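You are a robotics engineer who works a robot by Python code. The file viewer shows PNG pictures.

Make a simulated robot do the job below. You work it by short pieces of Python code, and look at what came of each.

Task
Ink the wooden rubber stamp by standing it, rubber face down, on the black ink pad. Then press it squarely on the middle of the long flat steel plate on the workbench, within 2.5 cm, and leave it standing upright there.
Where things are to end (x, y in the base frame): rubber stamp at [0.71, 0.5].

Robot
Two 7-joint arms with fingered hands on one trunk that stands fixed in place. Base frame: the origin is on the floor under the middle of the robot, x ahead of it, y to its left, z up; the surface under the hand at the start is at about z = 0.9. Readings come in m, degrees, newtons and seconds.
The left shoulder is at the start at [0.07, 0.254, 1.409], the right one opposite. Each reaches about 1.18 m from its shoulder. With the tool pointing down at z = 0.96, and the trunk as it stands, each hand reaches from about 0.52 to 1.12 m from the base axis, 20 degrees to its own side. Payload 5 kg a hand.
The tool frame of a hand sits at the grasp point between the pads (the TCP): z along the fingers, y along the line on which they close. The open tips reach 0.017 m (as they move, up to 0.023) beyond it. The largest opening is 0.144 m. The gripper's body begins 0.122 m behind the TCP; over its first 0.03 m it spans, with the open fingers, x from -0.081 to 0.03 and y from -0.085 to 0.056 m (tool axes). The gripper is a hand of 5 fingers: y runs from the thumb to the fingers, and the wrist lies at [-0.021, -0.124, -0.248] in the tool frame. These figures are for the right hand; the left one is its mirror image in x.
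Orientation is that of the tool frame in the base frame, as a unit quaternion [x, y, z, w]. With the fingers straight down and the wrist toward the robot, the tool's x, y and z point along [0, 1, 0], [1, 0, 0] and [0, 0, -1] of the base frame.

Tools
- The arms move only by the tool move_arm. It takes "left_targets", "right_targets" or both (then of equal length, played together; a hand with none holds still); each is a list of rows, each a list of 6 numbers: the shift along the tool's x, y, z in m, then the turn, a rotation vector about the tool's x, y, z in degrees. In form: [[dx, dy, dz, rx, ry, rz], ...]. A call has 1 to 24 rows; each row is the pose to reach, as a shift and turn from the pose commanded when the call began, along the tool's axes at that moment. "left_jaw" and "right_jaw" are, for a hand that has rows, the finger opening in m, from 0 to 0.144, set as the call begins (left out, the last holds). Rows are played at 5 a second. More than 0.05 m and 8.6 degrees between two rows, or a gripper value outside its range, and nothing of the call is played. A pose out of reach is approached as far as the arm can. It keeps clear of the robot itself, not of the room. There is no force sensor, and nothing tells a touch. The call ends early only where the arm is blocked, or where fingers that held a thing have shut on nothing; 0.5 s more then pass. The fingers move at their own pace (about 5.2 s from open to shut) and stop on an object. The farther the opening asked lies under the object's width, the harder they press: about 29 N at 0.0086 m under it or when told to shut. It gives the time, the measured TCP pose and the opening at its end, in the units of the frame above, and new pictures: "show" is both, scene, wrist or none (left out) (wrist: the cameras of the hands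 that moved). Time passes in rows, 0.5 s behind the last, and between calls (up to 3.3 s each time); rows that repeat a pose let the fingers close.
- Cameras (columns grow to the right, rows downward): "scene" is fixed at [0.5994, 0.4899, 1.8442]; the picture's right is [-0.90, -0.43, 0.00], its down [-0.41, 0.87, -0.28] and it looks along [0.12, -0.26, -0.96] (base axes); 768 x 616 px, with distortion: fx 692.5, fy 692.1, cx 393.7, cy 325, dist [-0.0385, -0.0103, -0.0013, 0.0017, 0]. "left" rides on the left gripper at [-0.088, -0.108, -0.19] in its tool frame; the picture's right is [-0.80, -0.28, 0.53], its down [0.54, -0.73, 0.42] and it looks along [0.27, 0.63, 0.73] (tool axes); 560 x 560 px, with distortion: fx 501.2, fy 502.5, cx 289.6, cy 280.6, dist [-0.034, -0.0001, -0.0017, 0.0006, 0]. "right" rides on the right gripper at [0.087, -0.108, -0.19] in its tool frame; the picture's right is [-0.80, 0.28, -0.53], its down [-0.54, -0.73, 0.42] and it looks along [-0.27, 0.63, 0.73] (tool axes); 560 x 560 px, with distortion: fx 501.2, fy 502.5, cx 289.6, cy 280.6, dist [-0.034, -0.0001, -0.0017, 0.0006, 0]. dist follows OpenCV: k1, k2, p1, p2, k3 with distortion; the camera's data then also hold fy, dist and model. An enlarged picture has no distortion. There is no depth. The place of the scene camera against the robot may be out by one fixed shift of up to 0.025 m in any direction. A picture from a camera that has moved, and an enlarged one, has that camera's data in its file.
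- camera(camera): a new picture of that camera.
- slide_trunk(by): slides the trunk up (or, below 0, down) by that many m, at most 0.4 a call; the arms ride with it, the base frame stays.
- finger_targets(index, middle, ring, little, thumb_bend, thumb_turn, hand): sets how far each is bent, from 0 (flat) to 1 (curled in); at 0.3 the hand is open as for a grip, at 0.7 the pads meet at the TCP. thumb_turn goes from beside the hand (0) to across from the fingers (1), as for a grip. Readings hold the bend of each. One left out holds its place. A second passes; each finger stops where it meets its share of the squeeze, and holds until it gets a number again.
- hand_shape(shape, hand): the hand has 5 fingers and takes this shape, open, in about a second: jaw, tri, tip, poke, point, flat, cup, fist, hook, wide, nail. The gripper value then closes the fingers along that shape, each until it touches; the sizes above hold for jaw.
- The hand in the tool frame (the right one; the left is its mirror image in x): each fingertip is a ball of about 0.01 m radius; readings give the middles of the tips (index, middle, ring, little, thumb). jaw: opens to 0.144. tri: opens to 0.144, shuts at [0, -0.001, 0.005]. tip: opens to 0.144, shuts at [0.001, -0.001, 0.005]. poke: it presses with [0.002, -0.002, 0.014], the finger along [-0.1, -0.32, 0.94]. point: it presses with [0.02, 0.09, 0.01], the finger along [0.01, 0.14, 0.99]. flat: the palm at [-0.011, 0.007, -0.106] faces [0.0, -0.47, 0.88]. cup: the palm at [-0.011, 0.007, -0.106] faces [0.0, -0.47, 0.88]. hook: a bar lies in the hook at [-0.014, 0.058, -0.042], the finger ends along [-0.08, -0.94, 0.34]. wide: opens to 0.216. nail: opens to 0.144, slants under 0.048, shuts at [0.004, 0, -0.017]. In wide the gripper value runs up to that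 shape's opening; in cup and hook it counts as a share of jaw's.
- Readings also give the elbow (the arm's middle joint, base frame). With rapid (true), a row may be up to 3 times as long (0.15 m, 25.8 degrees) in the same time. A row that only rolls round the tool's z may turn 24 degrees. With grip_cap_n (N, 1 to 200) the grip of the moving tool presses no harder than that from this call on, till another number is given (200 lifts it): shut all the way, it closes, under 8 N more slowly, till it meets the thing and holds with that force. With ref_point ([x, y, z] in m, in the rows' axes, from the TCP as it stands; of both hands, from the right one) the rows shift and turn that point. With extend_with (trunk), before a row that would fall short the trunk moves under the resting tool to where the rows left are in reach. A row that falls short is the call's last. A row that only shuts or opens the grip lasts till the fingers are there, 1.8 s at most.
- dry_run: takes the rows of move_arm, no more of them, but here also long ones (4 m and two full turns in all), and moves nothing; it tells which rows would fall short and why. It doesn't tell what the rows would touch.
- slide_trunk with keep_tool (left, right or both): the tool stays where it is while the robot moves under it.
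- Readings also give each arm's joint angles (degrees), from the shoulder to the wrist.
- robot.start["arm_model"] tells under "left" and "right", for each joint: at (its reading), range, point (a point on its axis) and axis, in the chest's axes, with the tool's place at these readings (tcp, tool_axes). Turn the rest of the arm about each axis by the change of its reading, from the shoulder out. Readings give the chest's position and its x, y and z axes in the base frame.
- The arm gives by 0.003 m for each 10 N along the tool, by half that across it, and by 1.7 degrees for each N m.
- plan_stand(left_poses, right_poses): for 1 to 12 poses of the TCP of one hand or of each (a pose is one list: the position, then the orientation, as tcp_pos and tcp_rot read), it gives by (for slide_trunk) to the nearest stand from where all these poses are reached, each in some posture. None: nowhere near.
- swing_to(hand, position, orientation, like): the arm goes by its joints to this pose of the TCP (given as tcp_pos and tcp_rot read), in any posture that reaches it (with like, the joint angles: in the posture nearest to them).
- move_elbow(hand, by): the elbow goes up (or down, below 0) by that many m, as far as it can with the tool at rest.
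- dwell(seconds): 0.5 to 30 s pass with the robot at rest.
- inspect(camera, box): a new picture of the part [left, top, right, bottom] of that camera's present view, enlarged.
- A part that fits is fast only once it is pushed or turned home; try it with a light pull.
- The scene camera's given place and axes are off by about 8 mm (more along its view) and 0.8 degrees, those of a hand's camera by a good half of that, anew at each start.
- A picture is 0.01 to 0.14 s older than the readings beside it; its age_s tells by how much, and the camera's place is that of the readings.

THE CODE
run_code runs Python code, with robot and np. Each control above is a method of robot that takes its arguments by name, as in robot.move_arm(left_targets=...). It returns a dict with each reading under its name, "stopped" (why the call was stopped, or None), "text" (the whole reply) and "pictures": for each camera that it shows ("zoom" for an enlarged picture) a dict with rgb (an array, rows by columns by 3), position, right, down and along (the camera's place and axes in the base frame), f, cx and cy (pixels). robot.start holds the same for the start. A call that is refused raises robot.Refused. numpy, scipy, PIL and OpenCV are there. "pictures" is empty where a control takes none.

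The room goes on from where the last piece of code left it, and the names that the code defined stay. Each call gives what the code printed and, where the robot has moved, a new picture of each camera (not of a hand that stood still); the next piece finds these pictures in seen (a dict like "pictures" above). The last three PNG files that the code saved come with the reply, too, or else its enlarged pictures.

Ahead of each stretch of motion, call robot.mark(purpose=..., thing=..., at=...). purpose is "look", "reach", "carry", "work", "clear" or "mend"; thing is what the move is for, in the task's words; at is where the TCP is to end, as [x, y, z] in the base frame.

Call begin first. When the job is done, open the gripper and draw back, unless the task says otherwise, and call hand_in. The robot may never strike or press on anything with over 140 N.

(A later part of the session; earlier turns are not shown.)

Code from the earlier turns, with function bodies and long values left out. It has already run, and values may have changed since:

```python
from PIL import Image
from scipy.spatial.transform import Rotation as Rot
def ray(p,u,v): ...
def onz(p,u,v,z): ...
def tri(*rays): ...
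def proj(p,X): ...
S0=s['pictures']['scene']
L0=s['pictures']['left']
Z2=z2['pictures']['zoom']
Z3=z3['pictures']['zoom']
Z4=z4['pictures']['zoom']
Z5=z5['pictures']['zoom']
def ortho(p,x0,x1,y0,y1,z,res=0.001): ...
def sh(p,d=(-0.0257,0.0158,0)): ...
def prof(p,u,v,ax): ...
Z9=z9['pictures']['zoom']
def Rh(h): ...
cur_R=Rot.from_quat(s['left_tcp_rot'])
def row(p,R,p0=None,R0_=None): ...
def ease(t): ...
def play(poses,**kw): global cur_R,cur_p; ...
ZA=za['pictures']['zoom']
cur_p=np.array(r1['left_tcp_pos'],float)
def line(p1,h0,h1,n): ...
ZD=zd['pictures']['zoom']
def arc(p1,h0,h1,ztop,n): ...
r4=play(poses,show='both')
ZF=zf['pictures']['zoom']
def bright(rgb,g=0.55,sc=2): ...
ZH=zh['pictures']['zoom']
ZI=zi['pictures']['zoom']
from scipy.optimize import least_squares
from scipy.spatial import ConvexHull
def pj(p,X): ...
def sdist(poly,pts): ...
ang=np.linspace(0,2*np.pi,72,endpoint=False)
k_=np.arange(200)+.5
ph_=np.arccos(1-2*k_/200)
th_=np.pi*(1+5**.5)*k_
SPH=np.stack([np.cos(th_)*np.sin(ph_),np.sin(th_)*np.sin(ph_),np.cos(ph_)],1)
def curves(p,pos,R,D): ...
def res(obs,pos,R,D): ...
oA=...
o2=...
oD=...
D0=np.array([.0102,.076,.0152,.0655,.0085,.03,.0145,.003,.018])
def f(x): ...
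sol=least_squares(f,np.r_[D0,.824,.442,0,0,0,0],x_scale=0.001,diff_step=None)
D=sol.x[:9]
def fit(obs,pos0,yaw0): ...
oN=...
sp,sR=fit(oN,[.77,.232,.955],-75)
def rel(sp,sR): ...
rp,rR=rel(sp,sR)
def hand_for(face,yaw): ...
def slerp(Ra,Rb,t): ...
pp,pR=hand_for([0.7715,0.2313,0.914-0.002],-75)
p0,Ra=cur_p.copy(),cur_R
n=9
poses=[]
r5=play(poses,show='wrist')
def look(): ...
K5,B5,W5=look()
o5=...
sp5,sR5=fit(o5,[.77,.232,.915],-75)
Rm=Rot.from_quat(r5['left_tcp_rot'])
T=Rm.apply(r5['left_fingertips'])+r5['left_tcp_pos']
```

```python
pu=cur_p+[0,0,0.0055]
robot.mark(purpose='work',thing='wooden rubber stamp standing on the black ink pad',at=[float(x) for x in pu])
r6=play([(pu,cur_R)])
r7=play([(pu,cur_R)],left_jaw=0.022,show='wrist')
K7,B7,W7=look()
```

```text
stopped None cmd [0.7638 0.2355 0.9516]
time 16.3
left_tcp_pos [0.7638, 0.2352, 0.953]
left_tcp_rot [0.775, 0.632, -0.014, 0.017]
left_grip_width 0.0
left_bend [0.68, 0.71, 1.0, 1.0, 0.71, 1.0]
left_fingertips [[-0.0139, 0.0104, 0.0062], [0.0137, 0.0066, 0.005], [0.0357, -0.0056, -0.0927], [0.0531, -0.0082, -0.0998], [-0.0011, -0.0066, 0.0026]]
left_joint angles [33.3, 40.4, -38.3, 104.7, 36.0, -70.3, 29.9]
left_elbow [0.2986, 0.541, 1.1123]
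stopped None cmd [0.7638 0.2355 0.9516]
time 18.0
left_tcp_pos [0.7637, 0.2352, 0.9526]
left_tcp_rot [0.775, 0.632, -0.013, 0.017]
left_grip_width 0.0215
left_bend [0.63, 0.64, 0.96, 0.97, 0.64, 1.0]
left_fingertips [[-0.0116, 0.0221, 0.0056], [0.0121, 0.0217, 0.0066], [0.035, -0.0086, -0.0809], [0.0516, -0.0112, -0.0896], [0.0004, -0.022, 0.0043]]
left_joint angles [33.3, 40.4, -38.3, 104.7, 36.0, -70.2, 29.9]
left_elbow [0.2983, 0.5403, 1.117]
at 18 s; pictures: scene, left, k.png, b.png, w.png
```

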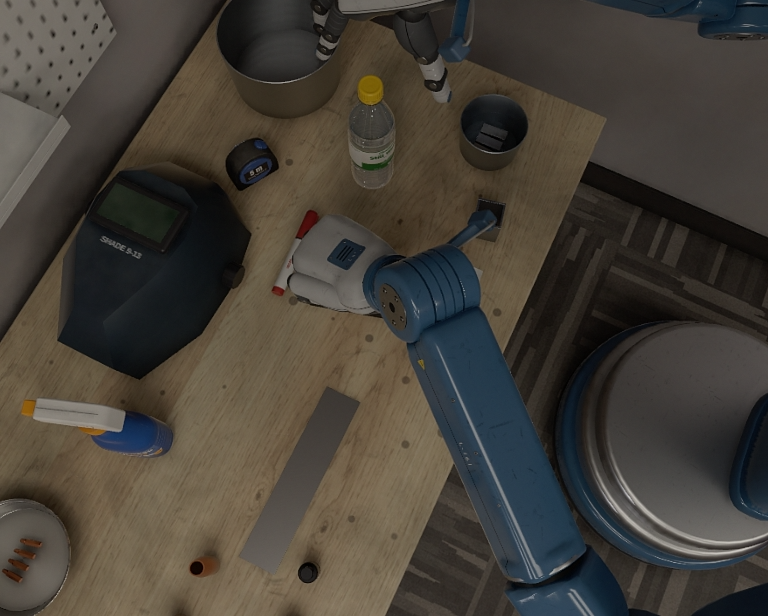

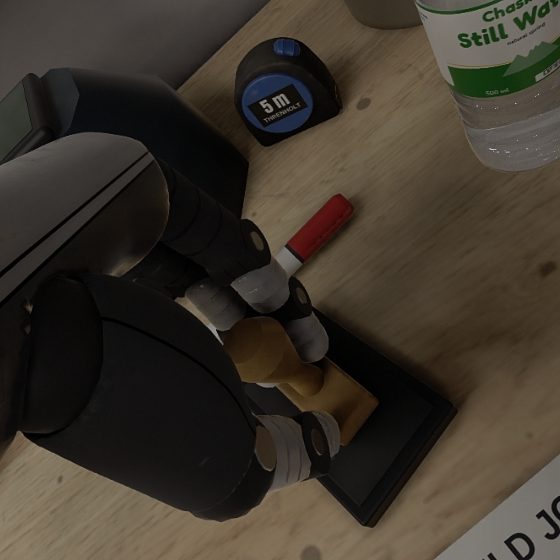

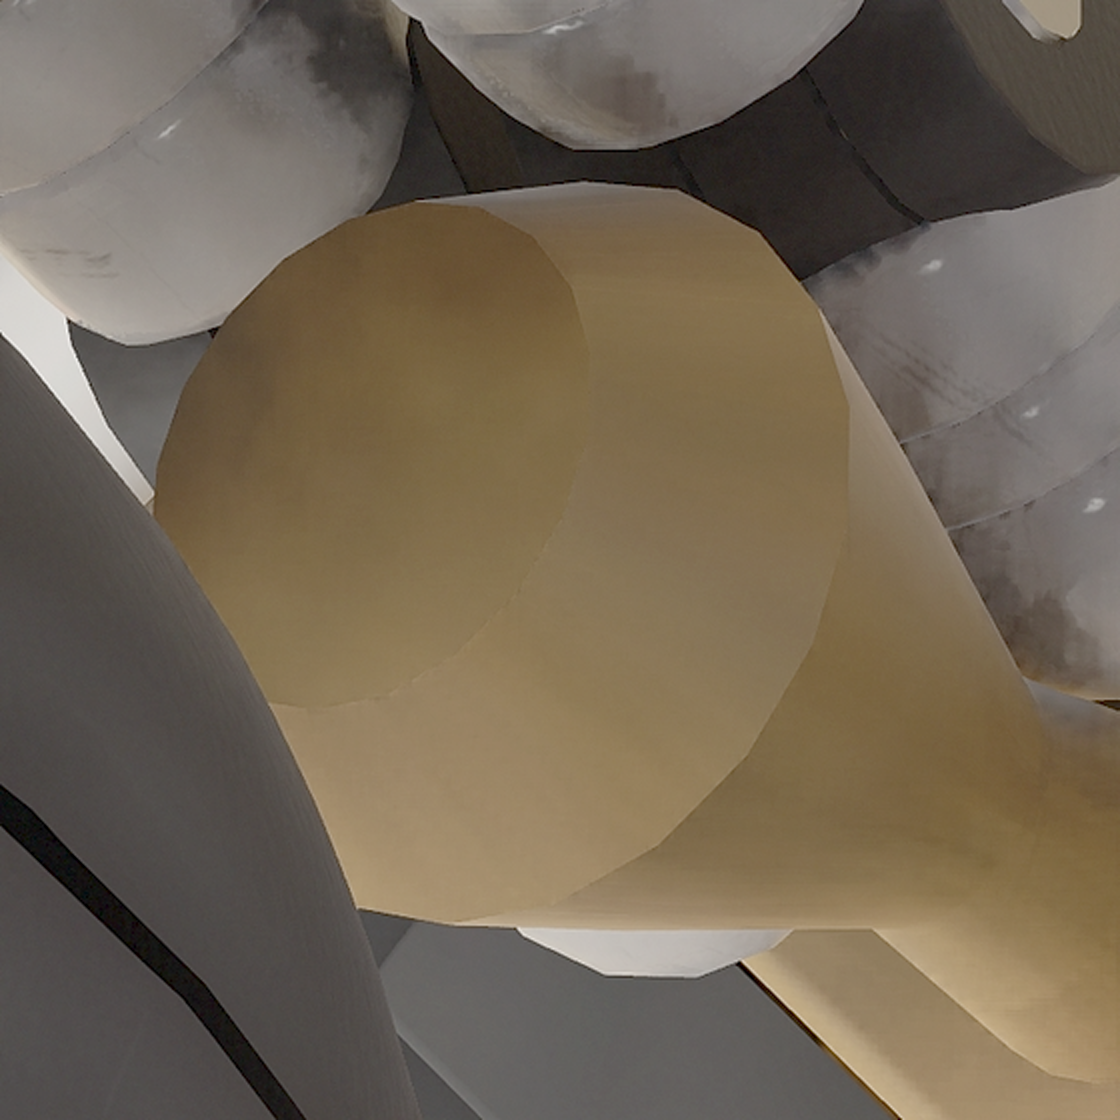

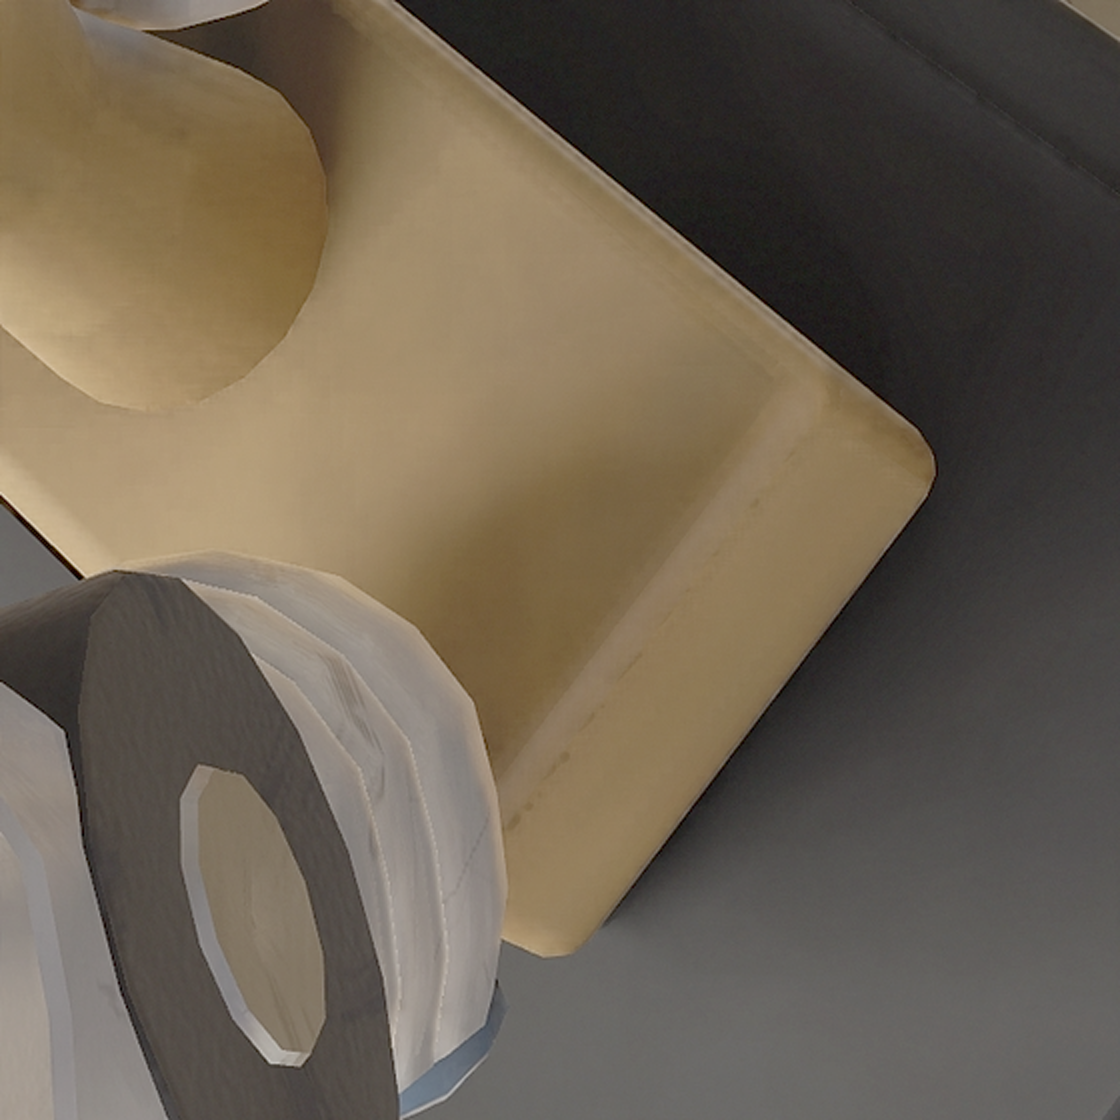

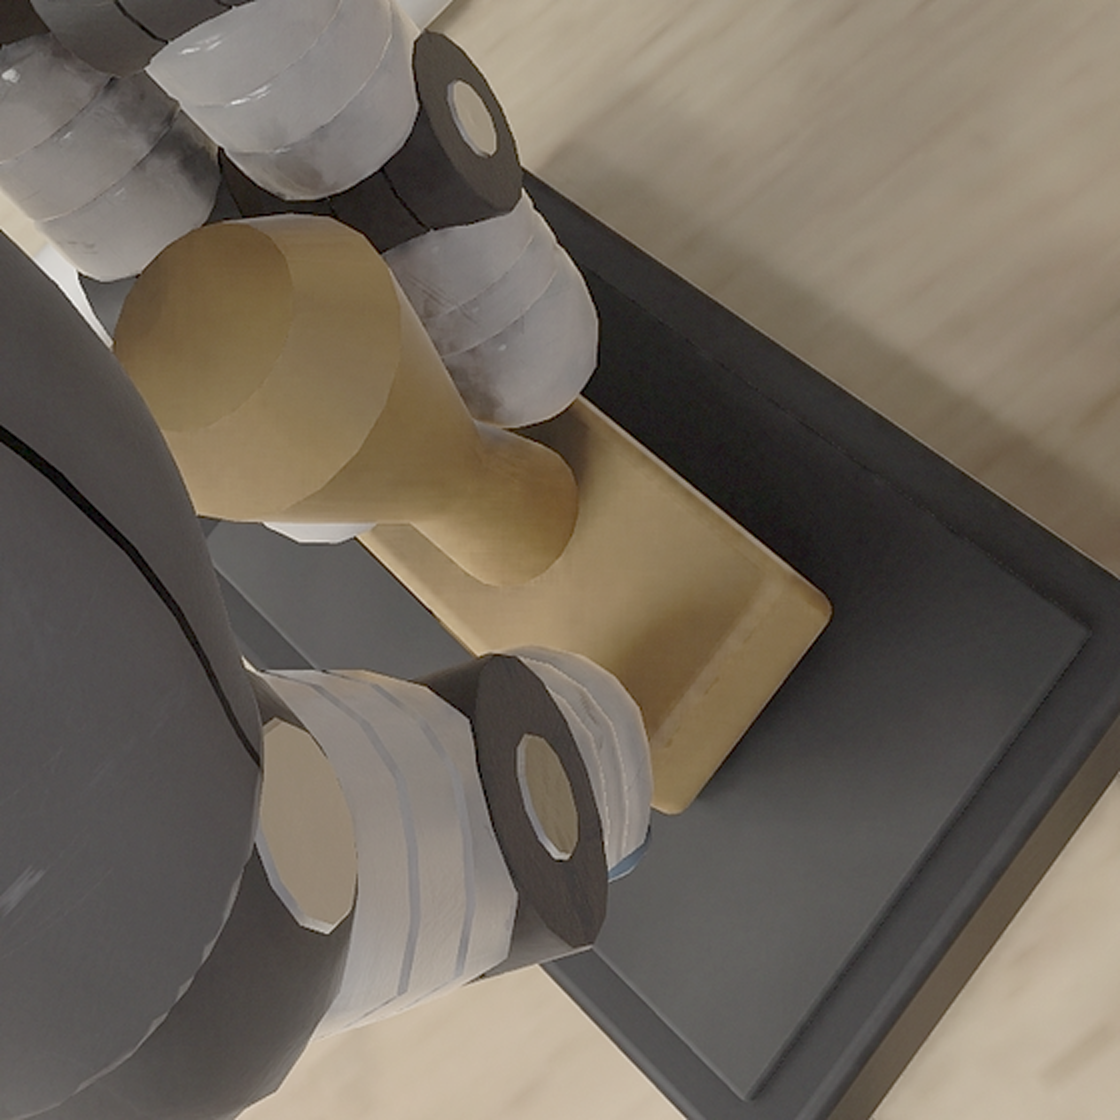

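```python
o7=[(K7,dict(top=[(155,490),(178,398),(220,325),(283,261),(350,220),(418,201),(483,209),(535,240),(572,290),(590,360),(585,440),(560,525),(515,600),(455,662),(385,698),(315,708),(275,703)],
 rim=[(586,181),(678,189),(757,232),(818,307),(849,405),(846,525),(812,645),(747,755),(658,845),(555,903),(455,923),(365,910)],blk=[(800,1018),(880,1100)])),
 (B7,dict(base=[(280,94),(310,133),(327,188),(322,255),(292,322),(245,378),(190,405),(135,409),(92,398)],blk=[(410,12),(600,172),(800,337),(918,428),(937,470),(880,560),(750,733),(590,940),(552,957),(510,942)]))]
sp7,sR7=fit(o7,[.77,.232,.915],-75)
Rm=Rot.from_quat(r7['left_tcp_rot']);T=Rm.apply(r7['left_fingertips'])+r7['left_tcp_pos']
q=sR7.inv().apply(T-sp7);print(q,np.linalg.norm(q[:,:2],axis=1))
for h in (0,0.032,0.064): print(h,Rm.inv().apply(sp7+sR7.apply([0,0,h])-r7['left_tcp_pos']))
```

```text
face [0.7751 0.2303 0.9161] up [-0.0075  0.0168  0.9998] tilt 1.05 long axis 13.66 rms 1.08 sd [0.0001 0.0001 0.0002 0.0007 0.0011 0.0022]
[[ 0.0132  0.0052  0.0313]
 [-0.0083  0.0149  0.0297]
 [-0.044  -0.0016  0.1166]
 [-0.0604  0.0032  0.1248]
 [-0.0165 -0.0295  0.0323]] [0.0142 0.0171 0.0441 0.0604 0.0338]
0 [-0.001   0.0118  0.0366]
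0.032 [-0.0019  0.0117  0.0047]
0.064 [-0.0027  0.0117 -0.0273]
at 18 s; pictures: none, as the robot has not moved
```

```python
pc=cur_p+cur_R.apply([0,0.0075,0]);pc[2]=cur_p[2]
robot.mark(purpose='reach',thing='wooden rubber stamp',at=[float(x) for x in pc])
p0=cur_p.copy()
r8=play([(p0+(pc-p0)*t,cur_R) for t in (0.45,0.8,0.95,1)],show='wrist')
W8=robot.inspect(camera='left',box=[200,270,440,510])['pictures']['zoom'];Image.fromarray(bright(W8['rgb'])).save('free.png')
```

```text
stopped None cmd [0.7712 0.234  0.9516]
time 19.0
left_tcp_pos [0.7724, 0.233, 0.9518]
left_tcp_rot [0.775, 0.632, -0.014, 0.017]
left_grip_width 0.021
left_bend [0.63, 0.64, 0.95, 0.96, 0.64, 1.0]
left_fingertips [[-0.0119, 0.0209, 0.0053], [0.0121, 0.0217, 0.0066], [0.0346, -0.009, -0.0797], [0.052, -0.0117, -0.0885], [0.0004, -0.022, 0.0043]]
left_joint angles [34.0, 39.6, -38.5, 103.3, 36.0, -70.1, 29.3]
left_elbow [0.3002, 0.535, 1.1155]
at 19 s; pictures: scene, left, free.png
```

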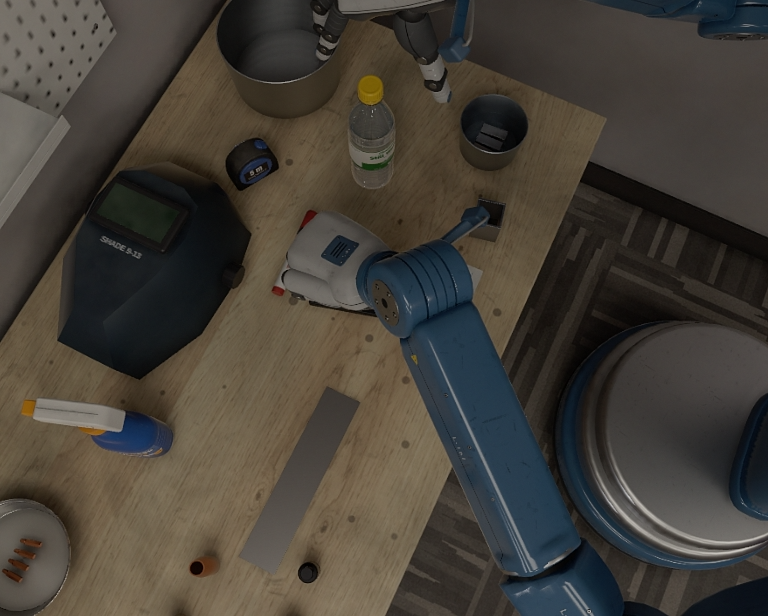

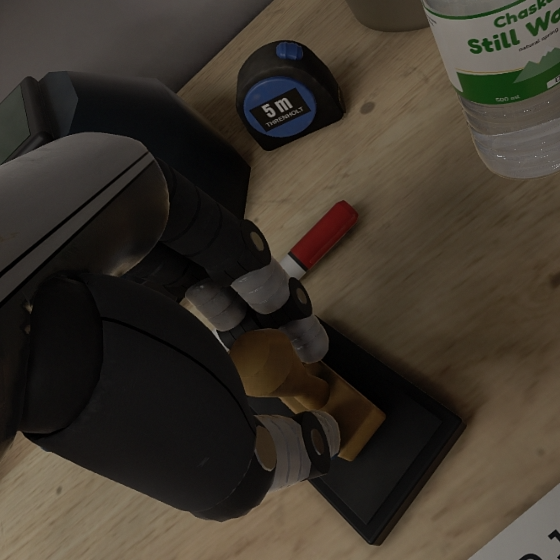

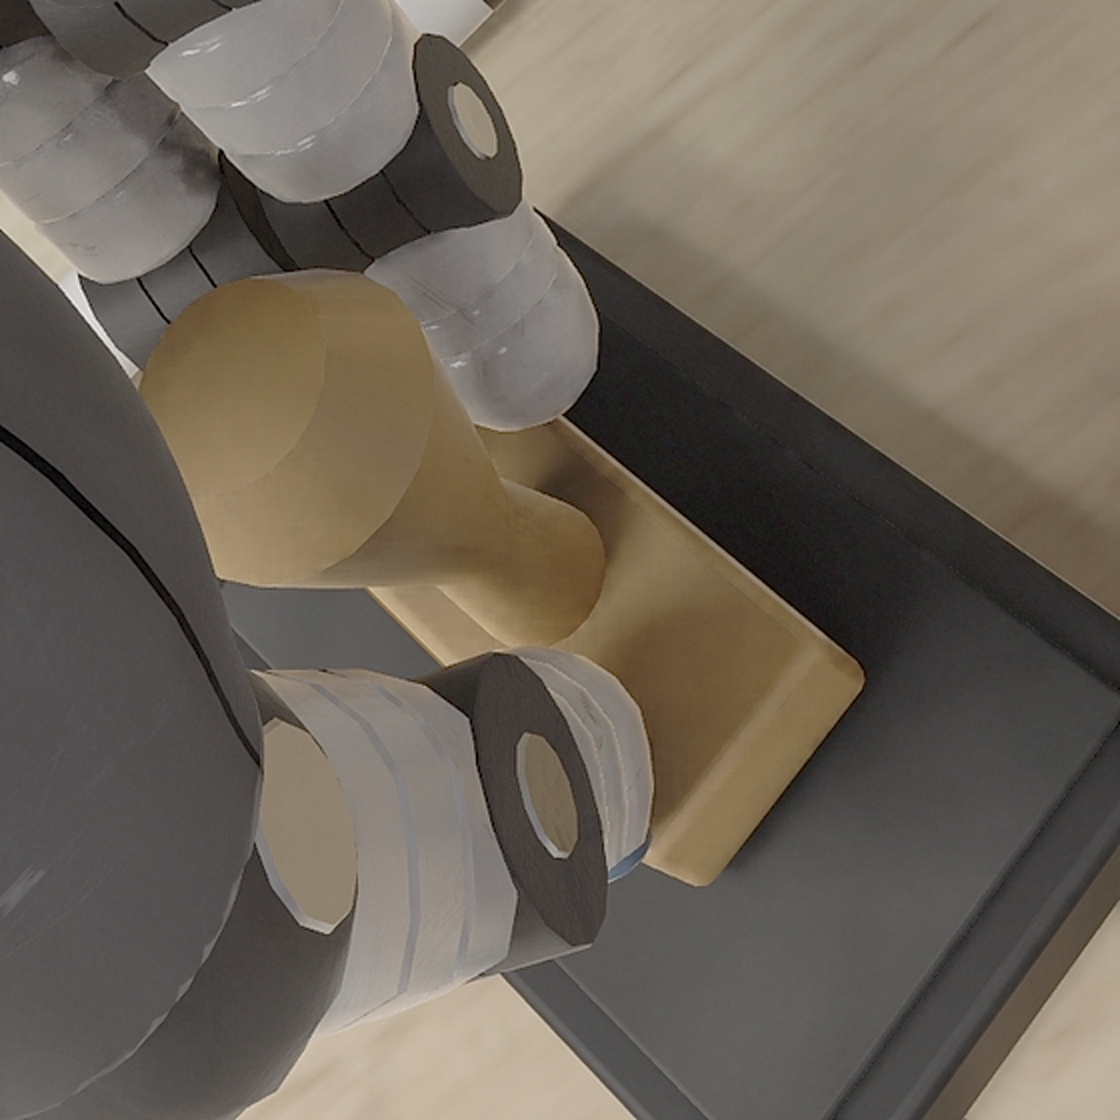

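```python
robot.dwell(seconds=0.5)
r9=play([(cur_p,cur_R)],left_jaw=0.0,grip_cap_n=12,show='wrist')
K9,B9,W9=look()
```

```text
stopped None cmd [0.7712 0.234  0.9516]
time 21.2
left_tcp_pos [0.7722, 0.233, 0.9518]
left_tcp_rot [0.775, 0.632, -0.013, 0.017]
left_grip_width 0.0011
left_bend [0.69, 0.7, 0.99, 1.0, 0.69, 1.0]
left_fingertips [[-0.013, 0.0102, 0.0061], [0.0129, 0.0095, 0.0046], [0.0344, -0.0106, -0.0874], [0.0513, -0.0101, -0.0945], [0.001, -0.0119, 0.0039]]
left_joint angles [34.0, 39.7, -38.5, 103.3, 36.0, -70.0, 29.3]
left_elbow [0.3022, 0.5349, 1.1103]
at 21 s; pictures: scene, left, k.png, b.png, w.png
```

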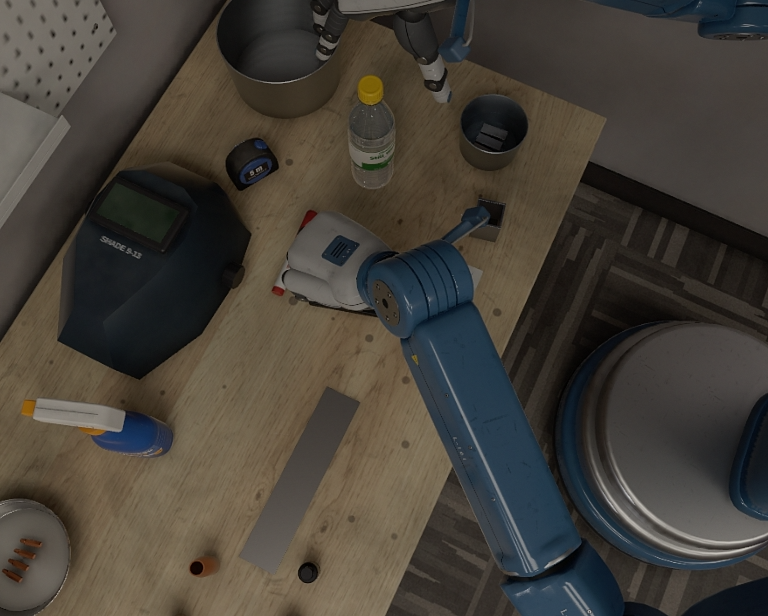

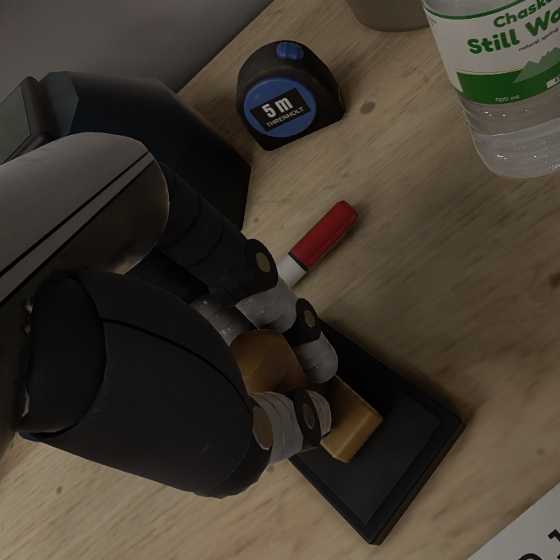

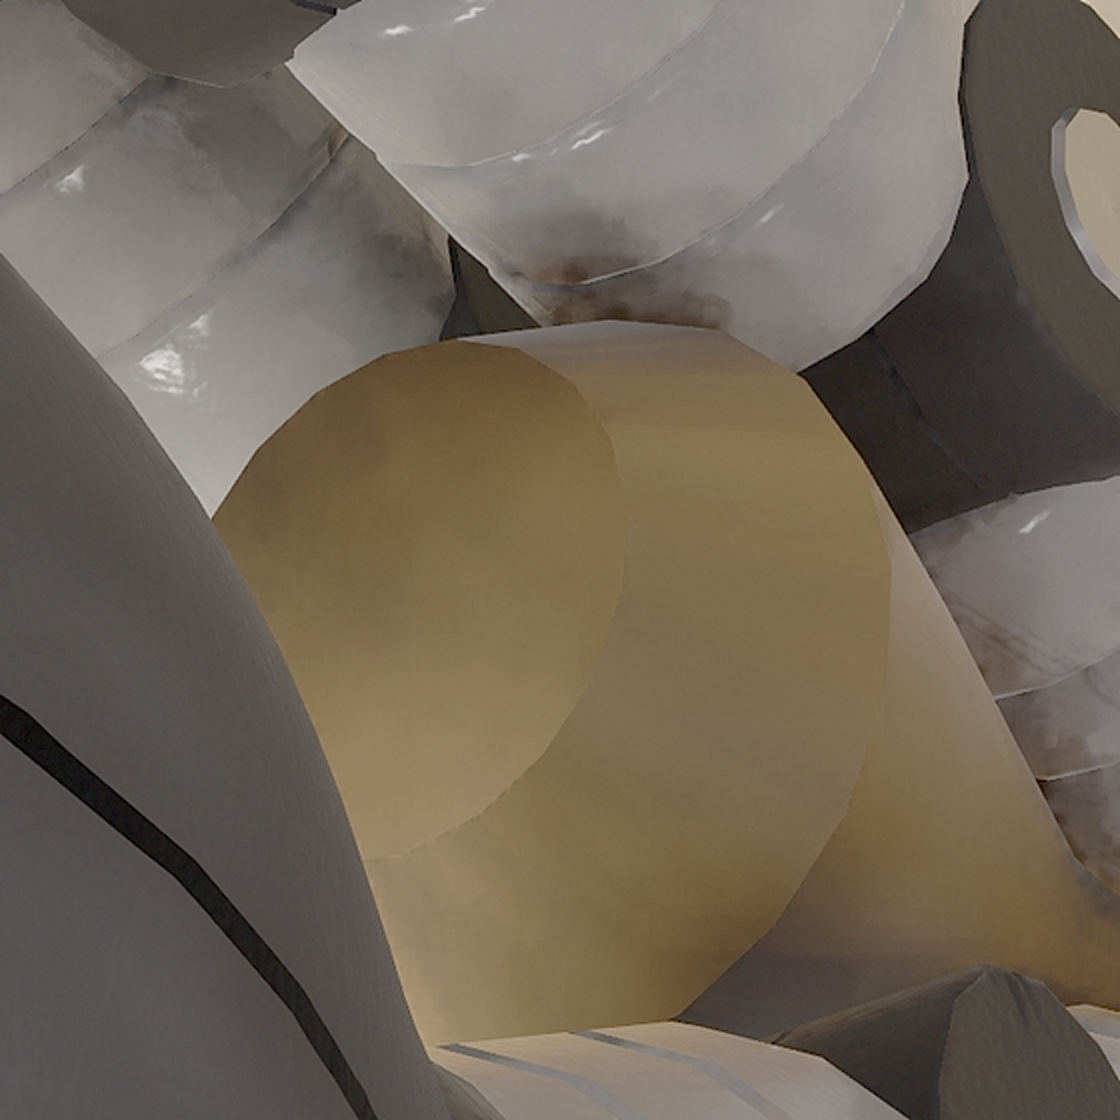

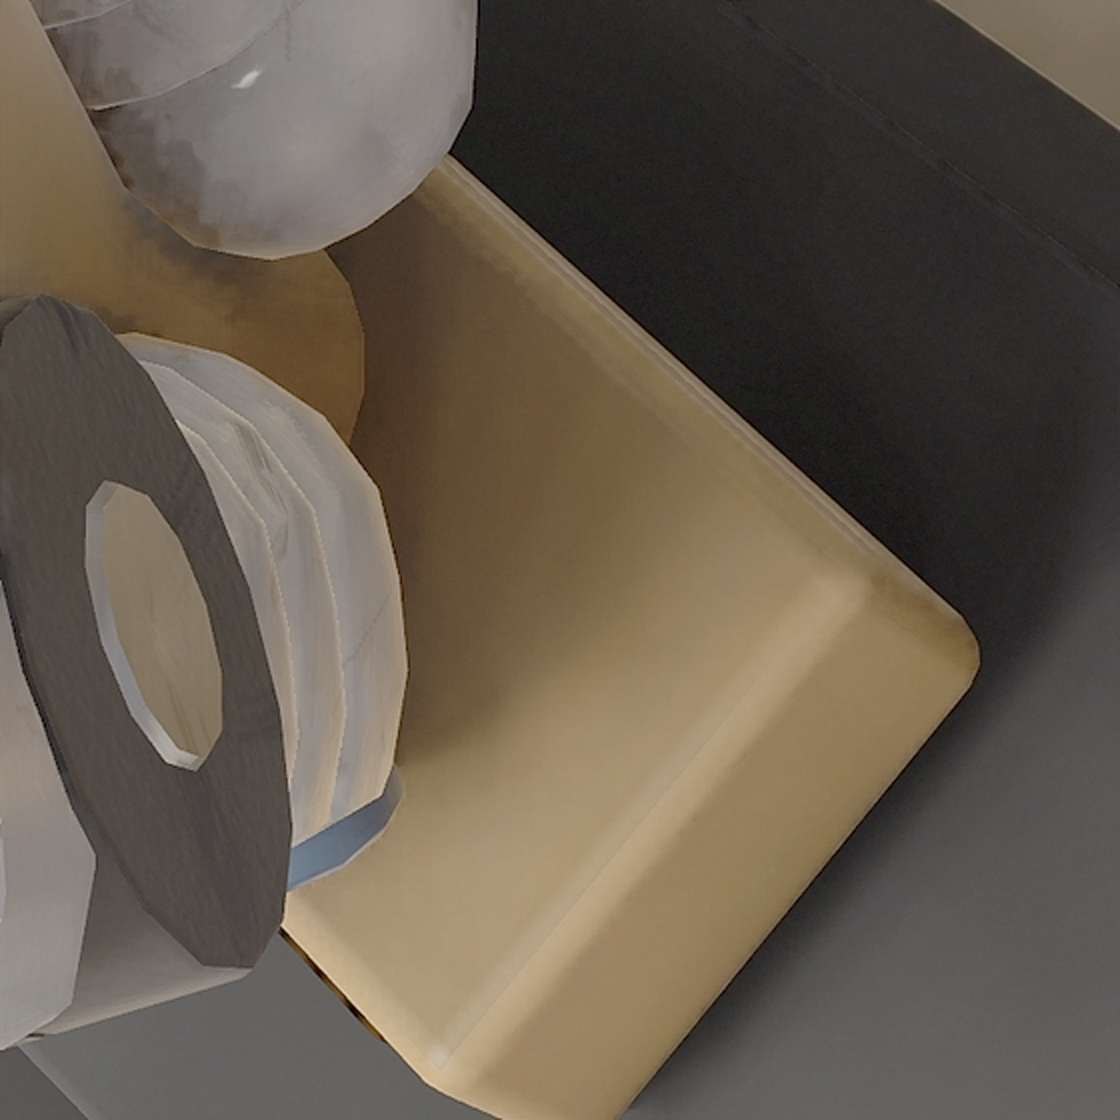

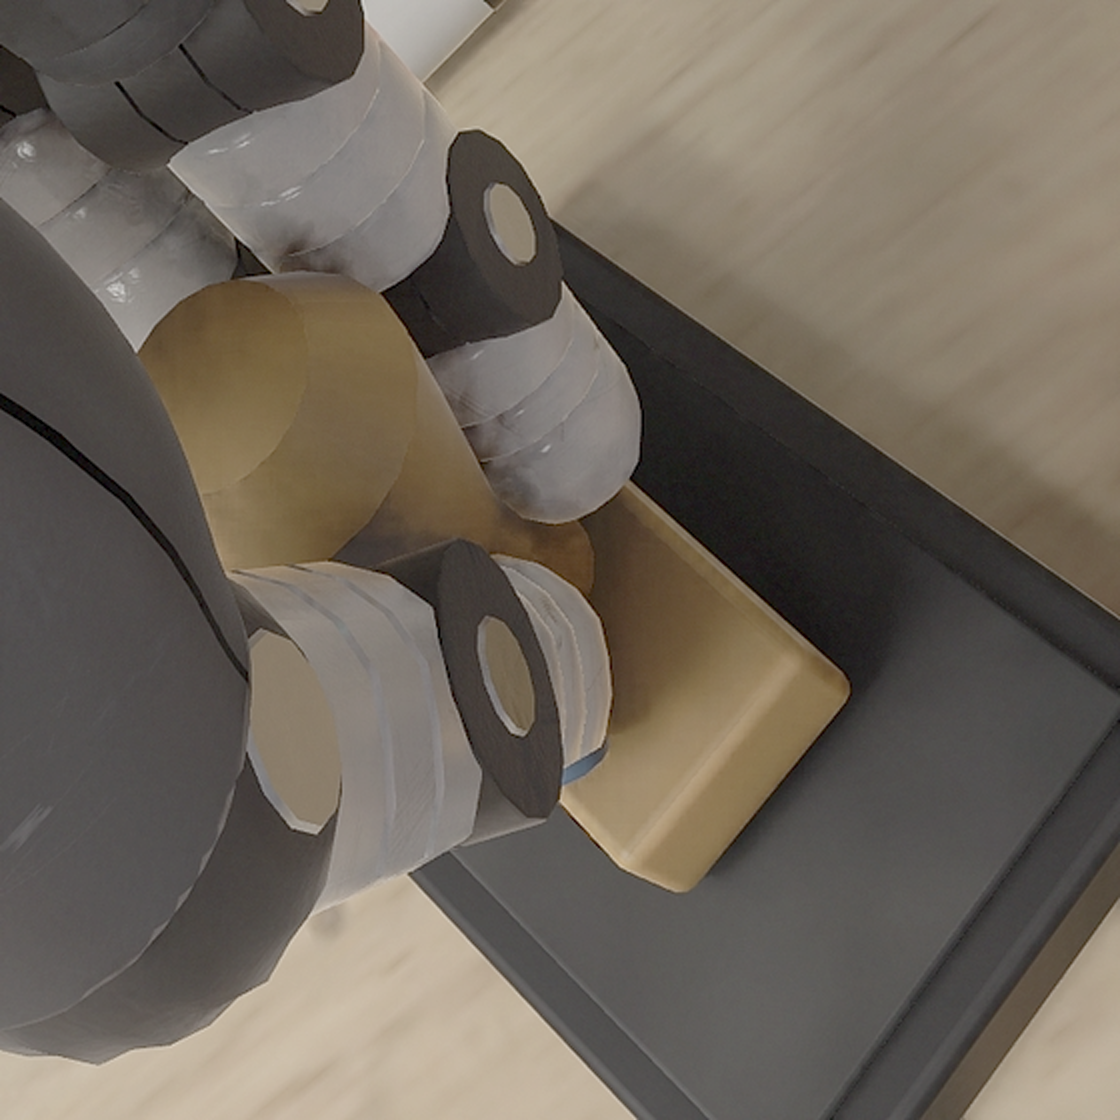

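```python
o9=[(K9,dict(top=[(215,515),(250,460),(312,398),(382,356),(452,339),(520,349),(574,384),(608,435),(624,510),(622,595),(592,680),(548,753),(488,812),(418,851),(370,860)],
 rim=[(615,320),(722,331),(803,378),(858,455),(891,570),(884,695),(845,818),(776,925),(685,1012)])),
 (B9,dict(base=[(328,252),(350,288),(363,340),(360,410)],blk=[(455,157),(600,288),(800,468),(962,616),(980,660),(900,775),(750,958),(632,1105),(490,1115),(425,1082),(395,1048)]))]
sp9,sR9=fit(o9,[.775,.23,.916],-78)
rp,rR=rel(sp9,sR9);print(rp)
ly=sR9.apply([0,1,0]);yaw9=np.degrees(np.arctan2(ly[1],ly[0]));turn=90-yaw9;print(turn)
Rb=Rot.from_euler('z',turn,degrees=True)*cur_R;Ra=cur_R
plate=np.array([0.7115,0.4995,0])
pt=plate+[0,0,0.93]-Rb.apply(rp)
n=19
path=[p for p,_ in arc(pt,0,0,1.01,n)]
poses=[(p,slerp(Ra,Rb,ease(((i+1)/n-0.15)/0.8))) for i,p in enumerate(path)]
robot.mark(purpose='carry',thing='wooden rubber stamp',at=[float(x) for x in pt])
r10=play(poses,show='both')
def look():
    a=robot.inspect(camera='left',box=[210,305,310,405])['pictures']['zoom']
    b=robot.inspect(camera='left',box=[295,368,395,468])['pictures']['zoom']
    c=robot.inspect(camera='left',box=[200,260,500,560])['pictures']['zoom']
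    for nm,z in (('k',a),('b',b),('w',c)): Image.fromarray(bright(z['rgb'])).save(nm+'.png')
    return a,b,c
K10,B10,W10=look()
```

```text
face [0.7745 0.2319 0.9181] up [0.0026 0.004  1.    ] tilt 0.27 long axis 11.67 rms 1.08 sd [0.0001 0.0001 0.0002 0.0009 0.0014 0.0023]
[0.     0.0034 0.0335]
78.33495428121842
stopped None cmd [0.7087 0.4967 0.9634]
time 25.6
left_tcp_pos [0.7095, 0.4959, 0.9635]
left_tcp_rot [0.203, 0.979, 0.001, 0.022]
left_grip_width 0.0
left_bend [0.69, 0.7, 1.0, 1.0, 0.7, 1.0]
left_fingertips [[-0.0134, 0.0099, 0.0066], [0.0127, 0.0093, 0.0058], [0.0359, -0.0066, -0.0925], [0.0514, -0.0083, -0.0996], [0.0006, -0.0115, 0.0041]]
left_joint angles [24.8, 44.6, -24.4, 105.5, 12.4, -104.8, 85.9]
left_elbow [0.2435, 0.5702, 1.1102]
at 26 s; pictures: scene, left, k.png, b.png, w.png
```

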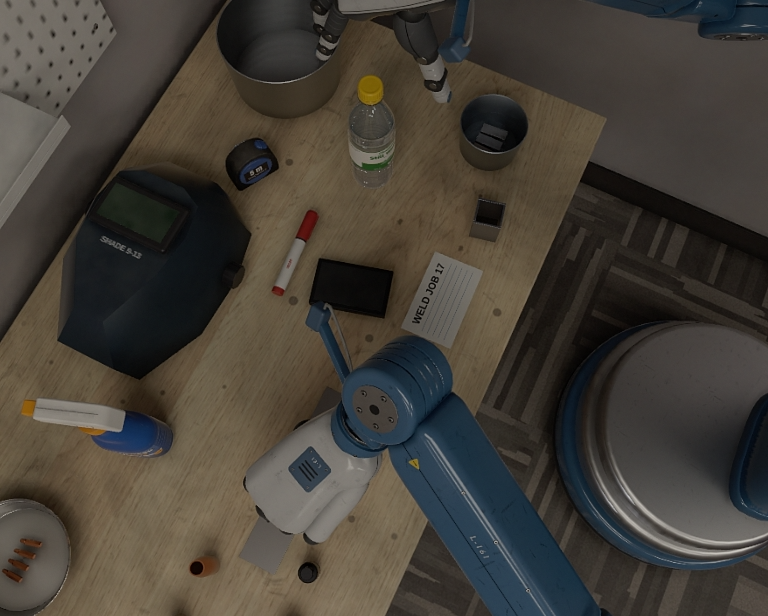

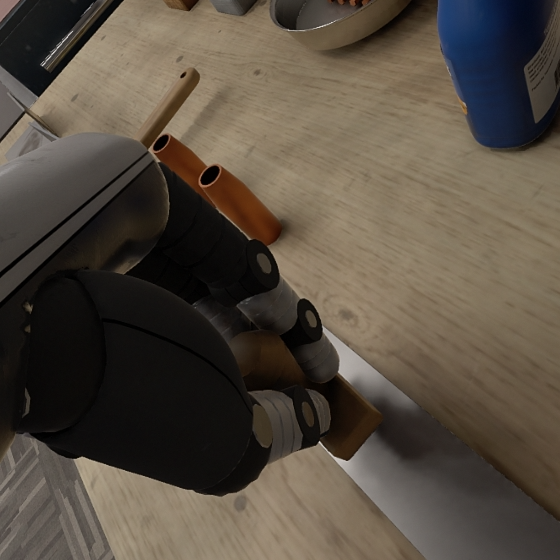

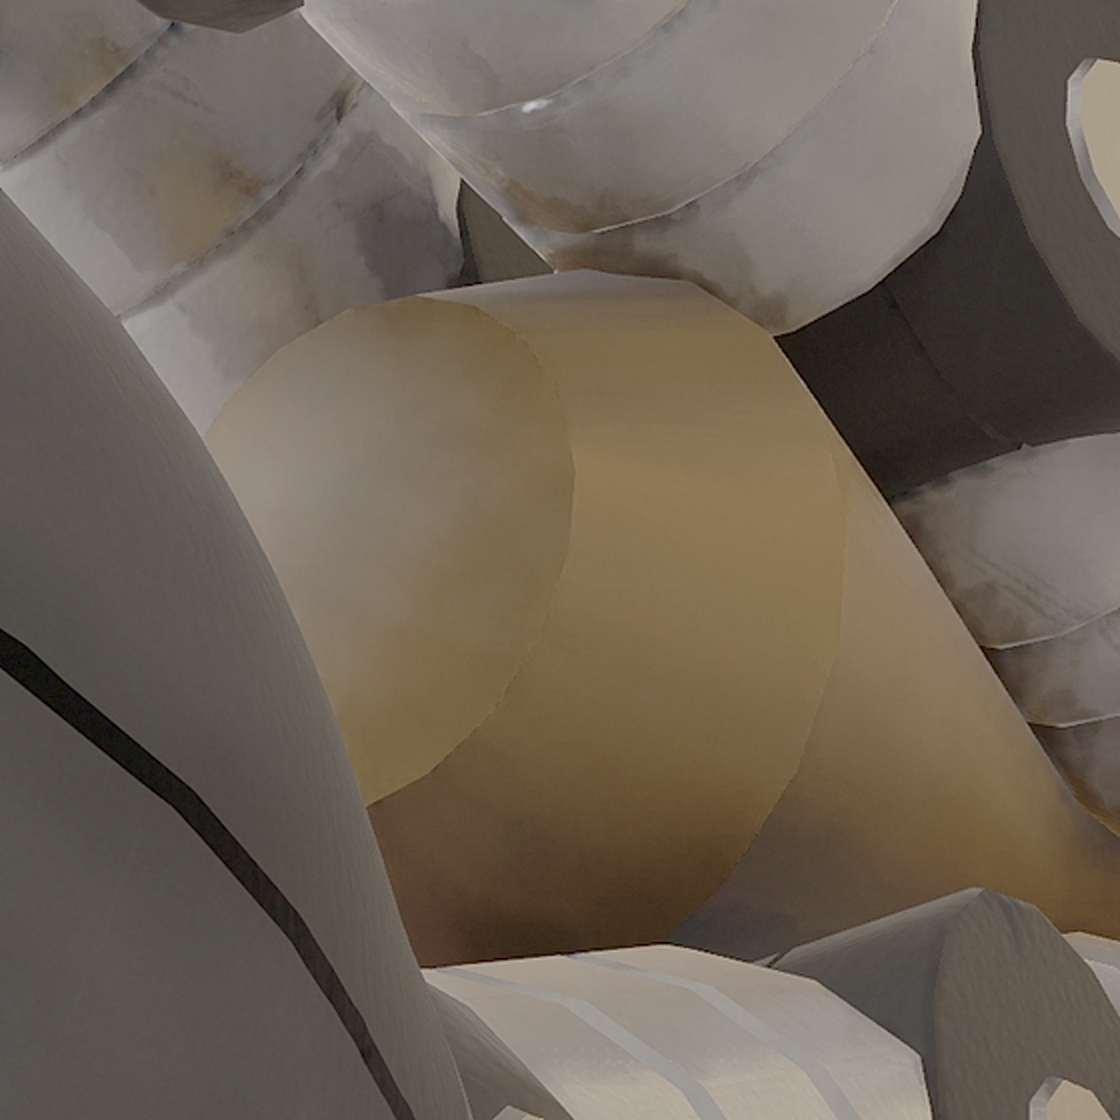

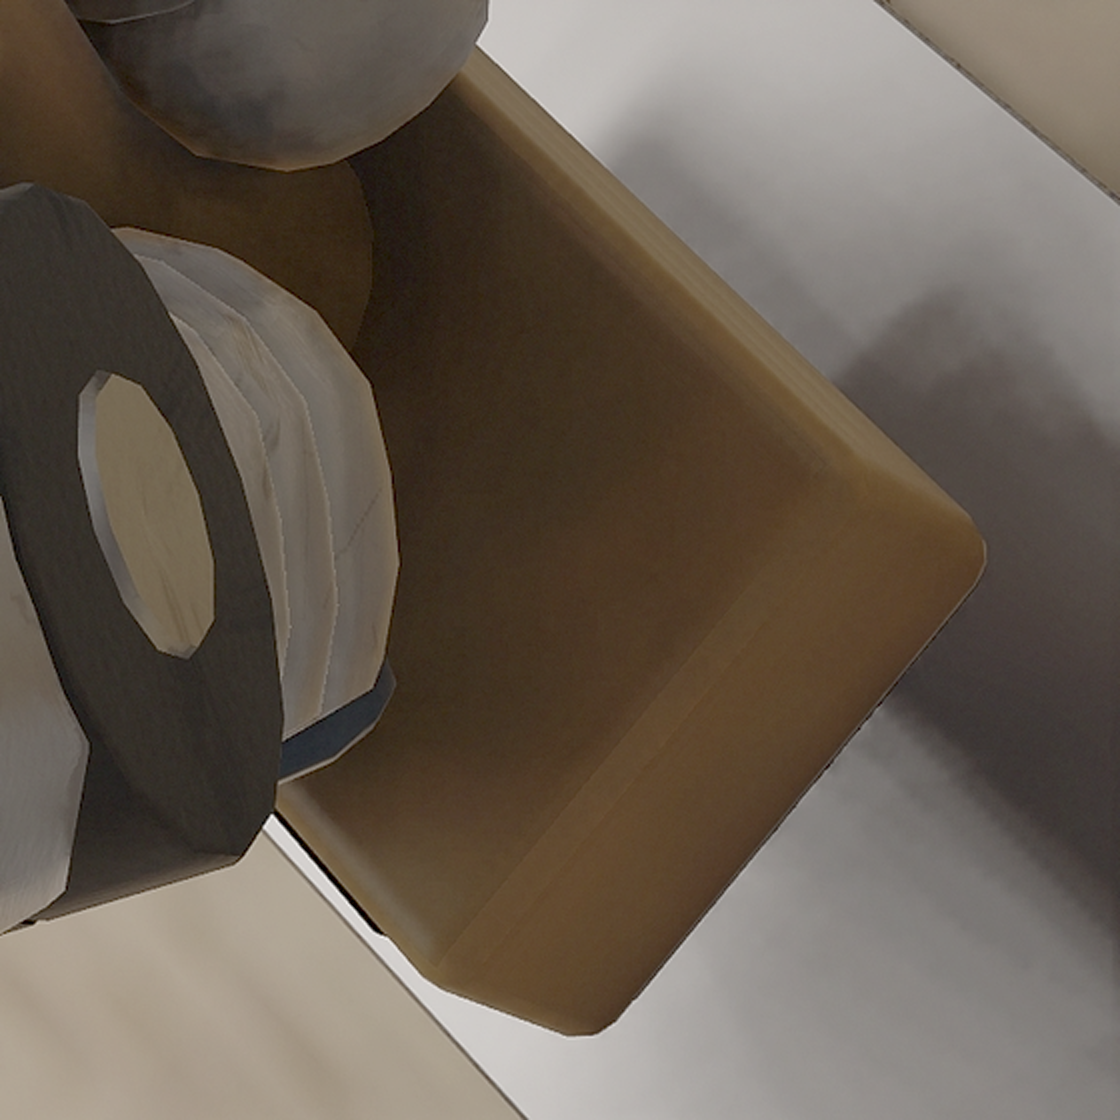

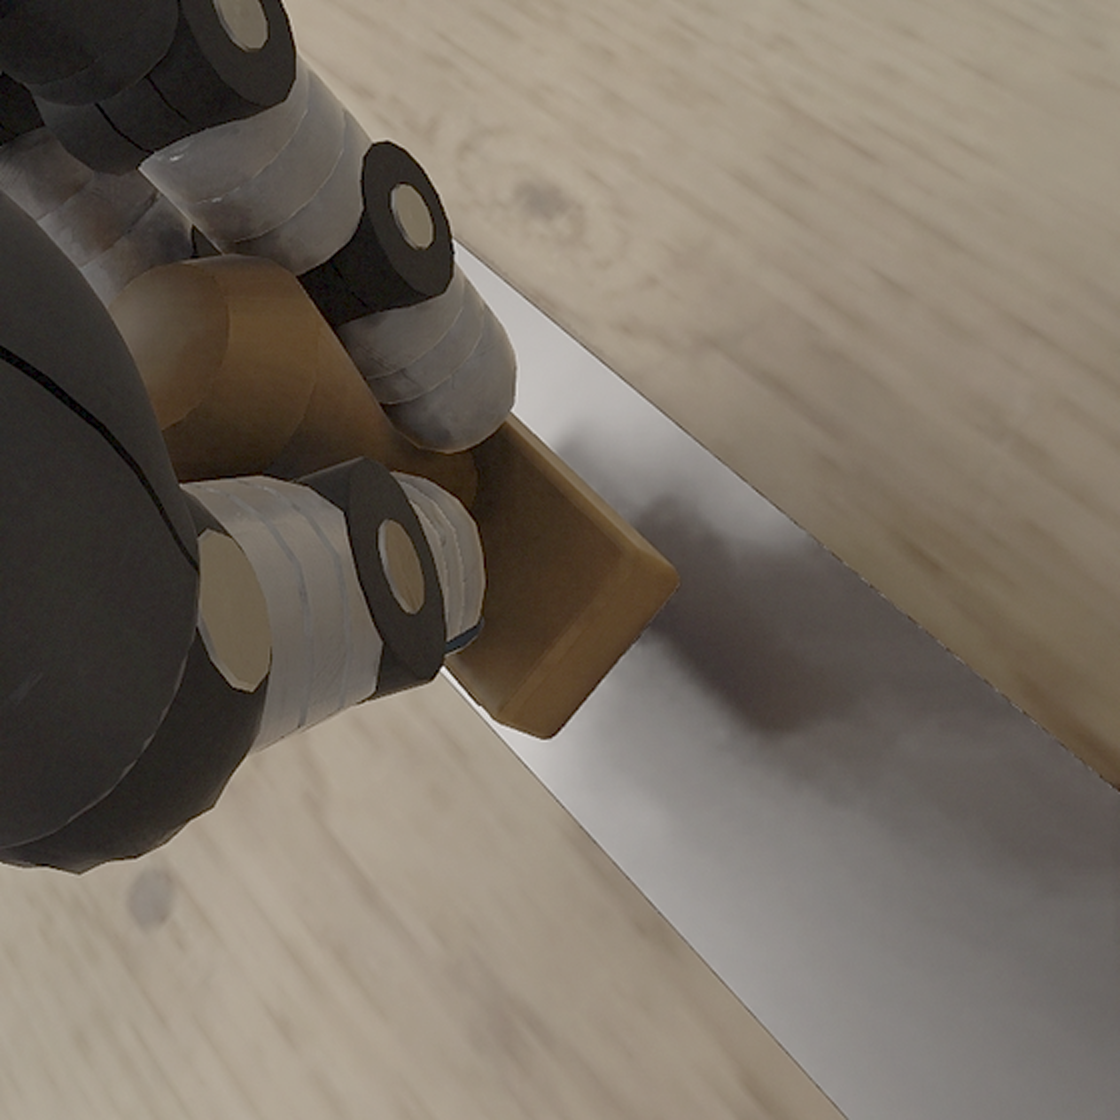

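```python
o10=[(K10,dict(top=[(208,432),(225,402),(283,345),(350,309),(420,295),(480,308),(528,342),(560,395),(575,470),(568,555),(537,640),(492,715),(428,775),(372,803)],
 rim=[(585,269),(688,281),(765,328),(836,460),(845,540),(838,650),(795,773),(730,878),(680,930)])),
 (B10,dict(base=[(348,160),(364,190),(374,245),(369,305),(356,345)],blk=[(482,50),(600,163),(800,355),(970,518),(987,557),(900,680),(750,862),(610,1027),(570,1036),(500,1010),(430,981),(398,950)]))]
sp10,sR10=fit(o10,[.711,.5,.93],0)
for z in (0.901,0.903):
    print(z,[onz(W10,u/2,v/2,z) for u,v in [(460,244),(700,441),(1115,787),(445,679),(650,899),(848,1116)]])
print('spot',tri(ray(W10,75,449),ray(sh(Z4),522,394)),tri(ray(W10,75,449),ray(L0,318,224)))
print('spot by pad',tri(ray(r8['pictures']['left'],367,108),ray(r4['pictures']['left'],391.5,139)),onz(r8['pictures']['left'],367,108,0.9),onz(sh(S0),289,162,0.9))
zz=robot.inspect(camera='scene',box=[220,500,330,600]);ZZ=zz['pictures']['zoom']
```

```text
face [0.7125 0.4966 0.9292] up [-0.0458  0.0249  0.9986] tilt 2.99 long axis 88.44 rms 0.75 sd [0.     0.0001 0.0002 0.001  0.0006 0.0017]
0.901 [array([0.7405, 0.5507, 0.901 ]), array([0.7406, 0.493 , 0.901 ]), array([0.7403, 0.4205, 0.901 ]), array([0.6879, 0.5005, 0.901 ]), array([0.6883, 0.4559, 0.901 ]), array([0.6882, 0.4207, 0.901 ])]
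0.903 [array([0.7404, 0.5492, 0.903 ]), array([0.7406, 0.4919, 0.903 ]), array([0.7403, 0.4201, 0.903 ]), array([0.6883, 0.4995, 0.903 ]), array([0.6886, 0.4551, 0.903 ]), array([0.6886, 0.4202, 0.903 ])]
spot (array([0.6286, 0.5194, 0.8958]), [0.0006, 0.0006]) (array([0.6295, 0.5181, 0.899 ]), [0.0009, 0.0009])
spot by pad (array([0.9413, 0.0912, 0.9075]), [0.0007, 0.0007]) [0.9511 0.089  0.9   ] [0.9493 0.0883 0.9   ]
at 26 s; pictures: 060_zoom.png
```

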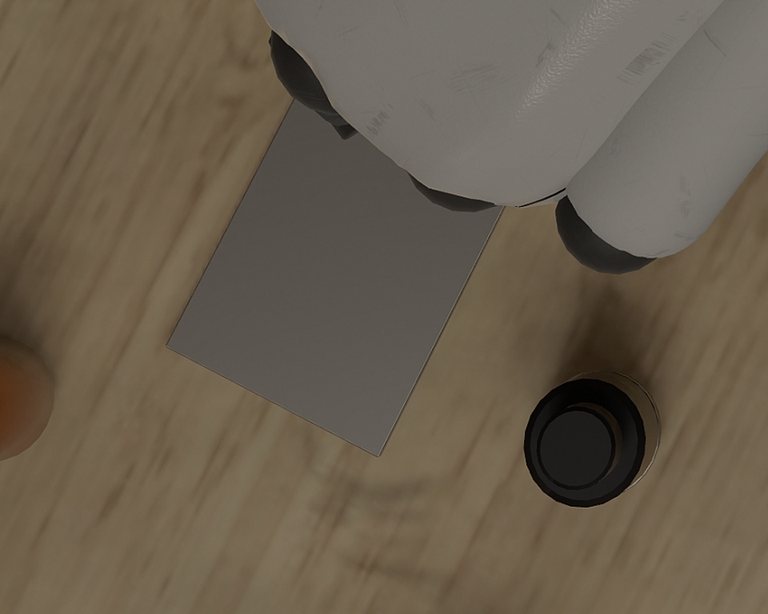

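```python
sRc=Rot.from_rotvec([-0.002,0.009,0])*sR10;print(sRc.apply([0,0,1]))
rp,rR=rel(sp10,sRc)
pp,pR=hand_for([0.7135,0.4985,0.903-0.0035],0);print(pp,pR.as_quat())
p0,Ra=cur_p.copy(),cur_R;n=8;poses=[]
for i in range(1,n+1):
    t=i/n;e=ease(t/0.5);ez=ease(t**0.9)
    poses.append((np.r_[p0[:2]+(pp-p0)[:2]*e,p0[2]+(pp[2]-p0[2])*ez],slerp(Ra,pR,e)))
robot.mark(purpose='work',thing='wooden rubber stamp on the steel plate',at=[float(x) for x in pp])
r11=play(poses,show='wrist')
K11,B11,W11=look()
```

```text
[-0.0368  0.0269  0.999 ]
[0.711  0.4975 0.9338] [0.1889 0.9819 0.0096 0.0016]
stopped None cmd [0.711  0.4975 0.9338]
time 27.5
left_tcp_pos [0.7123, 0.4976, 0.9368]
left_tcp_rot [0.191, 0.982, 0.011, 0.001]
left_grip_width 0.0
left_bend [0.69, 0.71, 1.0, 1.0, 0.7, 1.0]
left_fingertips [[-0.0134, 0.0099, 0.0066], [0.0129, 0.0083, 0.0038], [0.0359, -0.0066, -0.0925], [0.0514, -0.0083, -0.0996], [0.0006, -0.0115, 0.0041]]
left_joint angles [25.5, 42.8, -26.3, 101.8, 10.1, -104.7, 85.9]
left_elbow [0.2525, 0.5606, 1.1039]
at 28 s; pictures: scene, left, k.png, b.png, w.png
```

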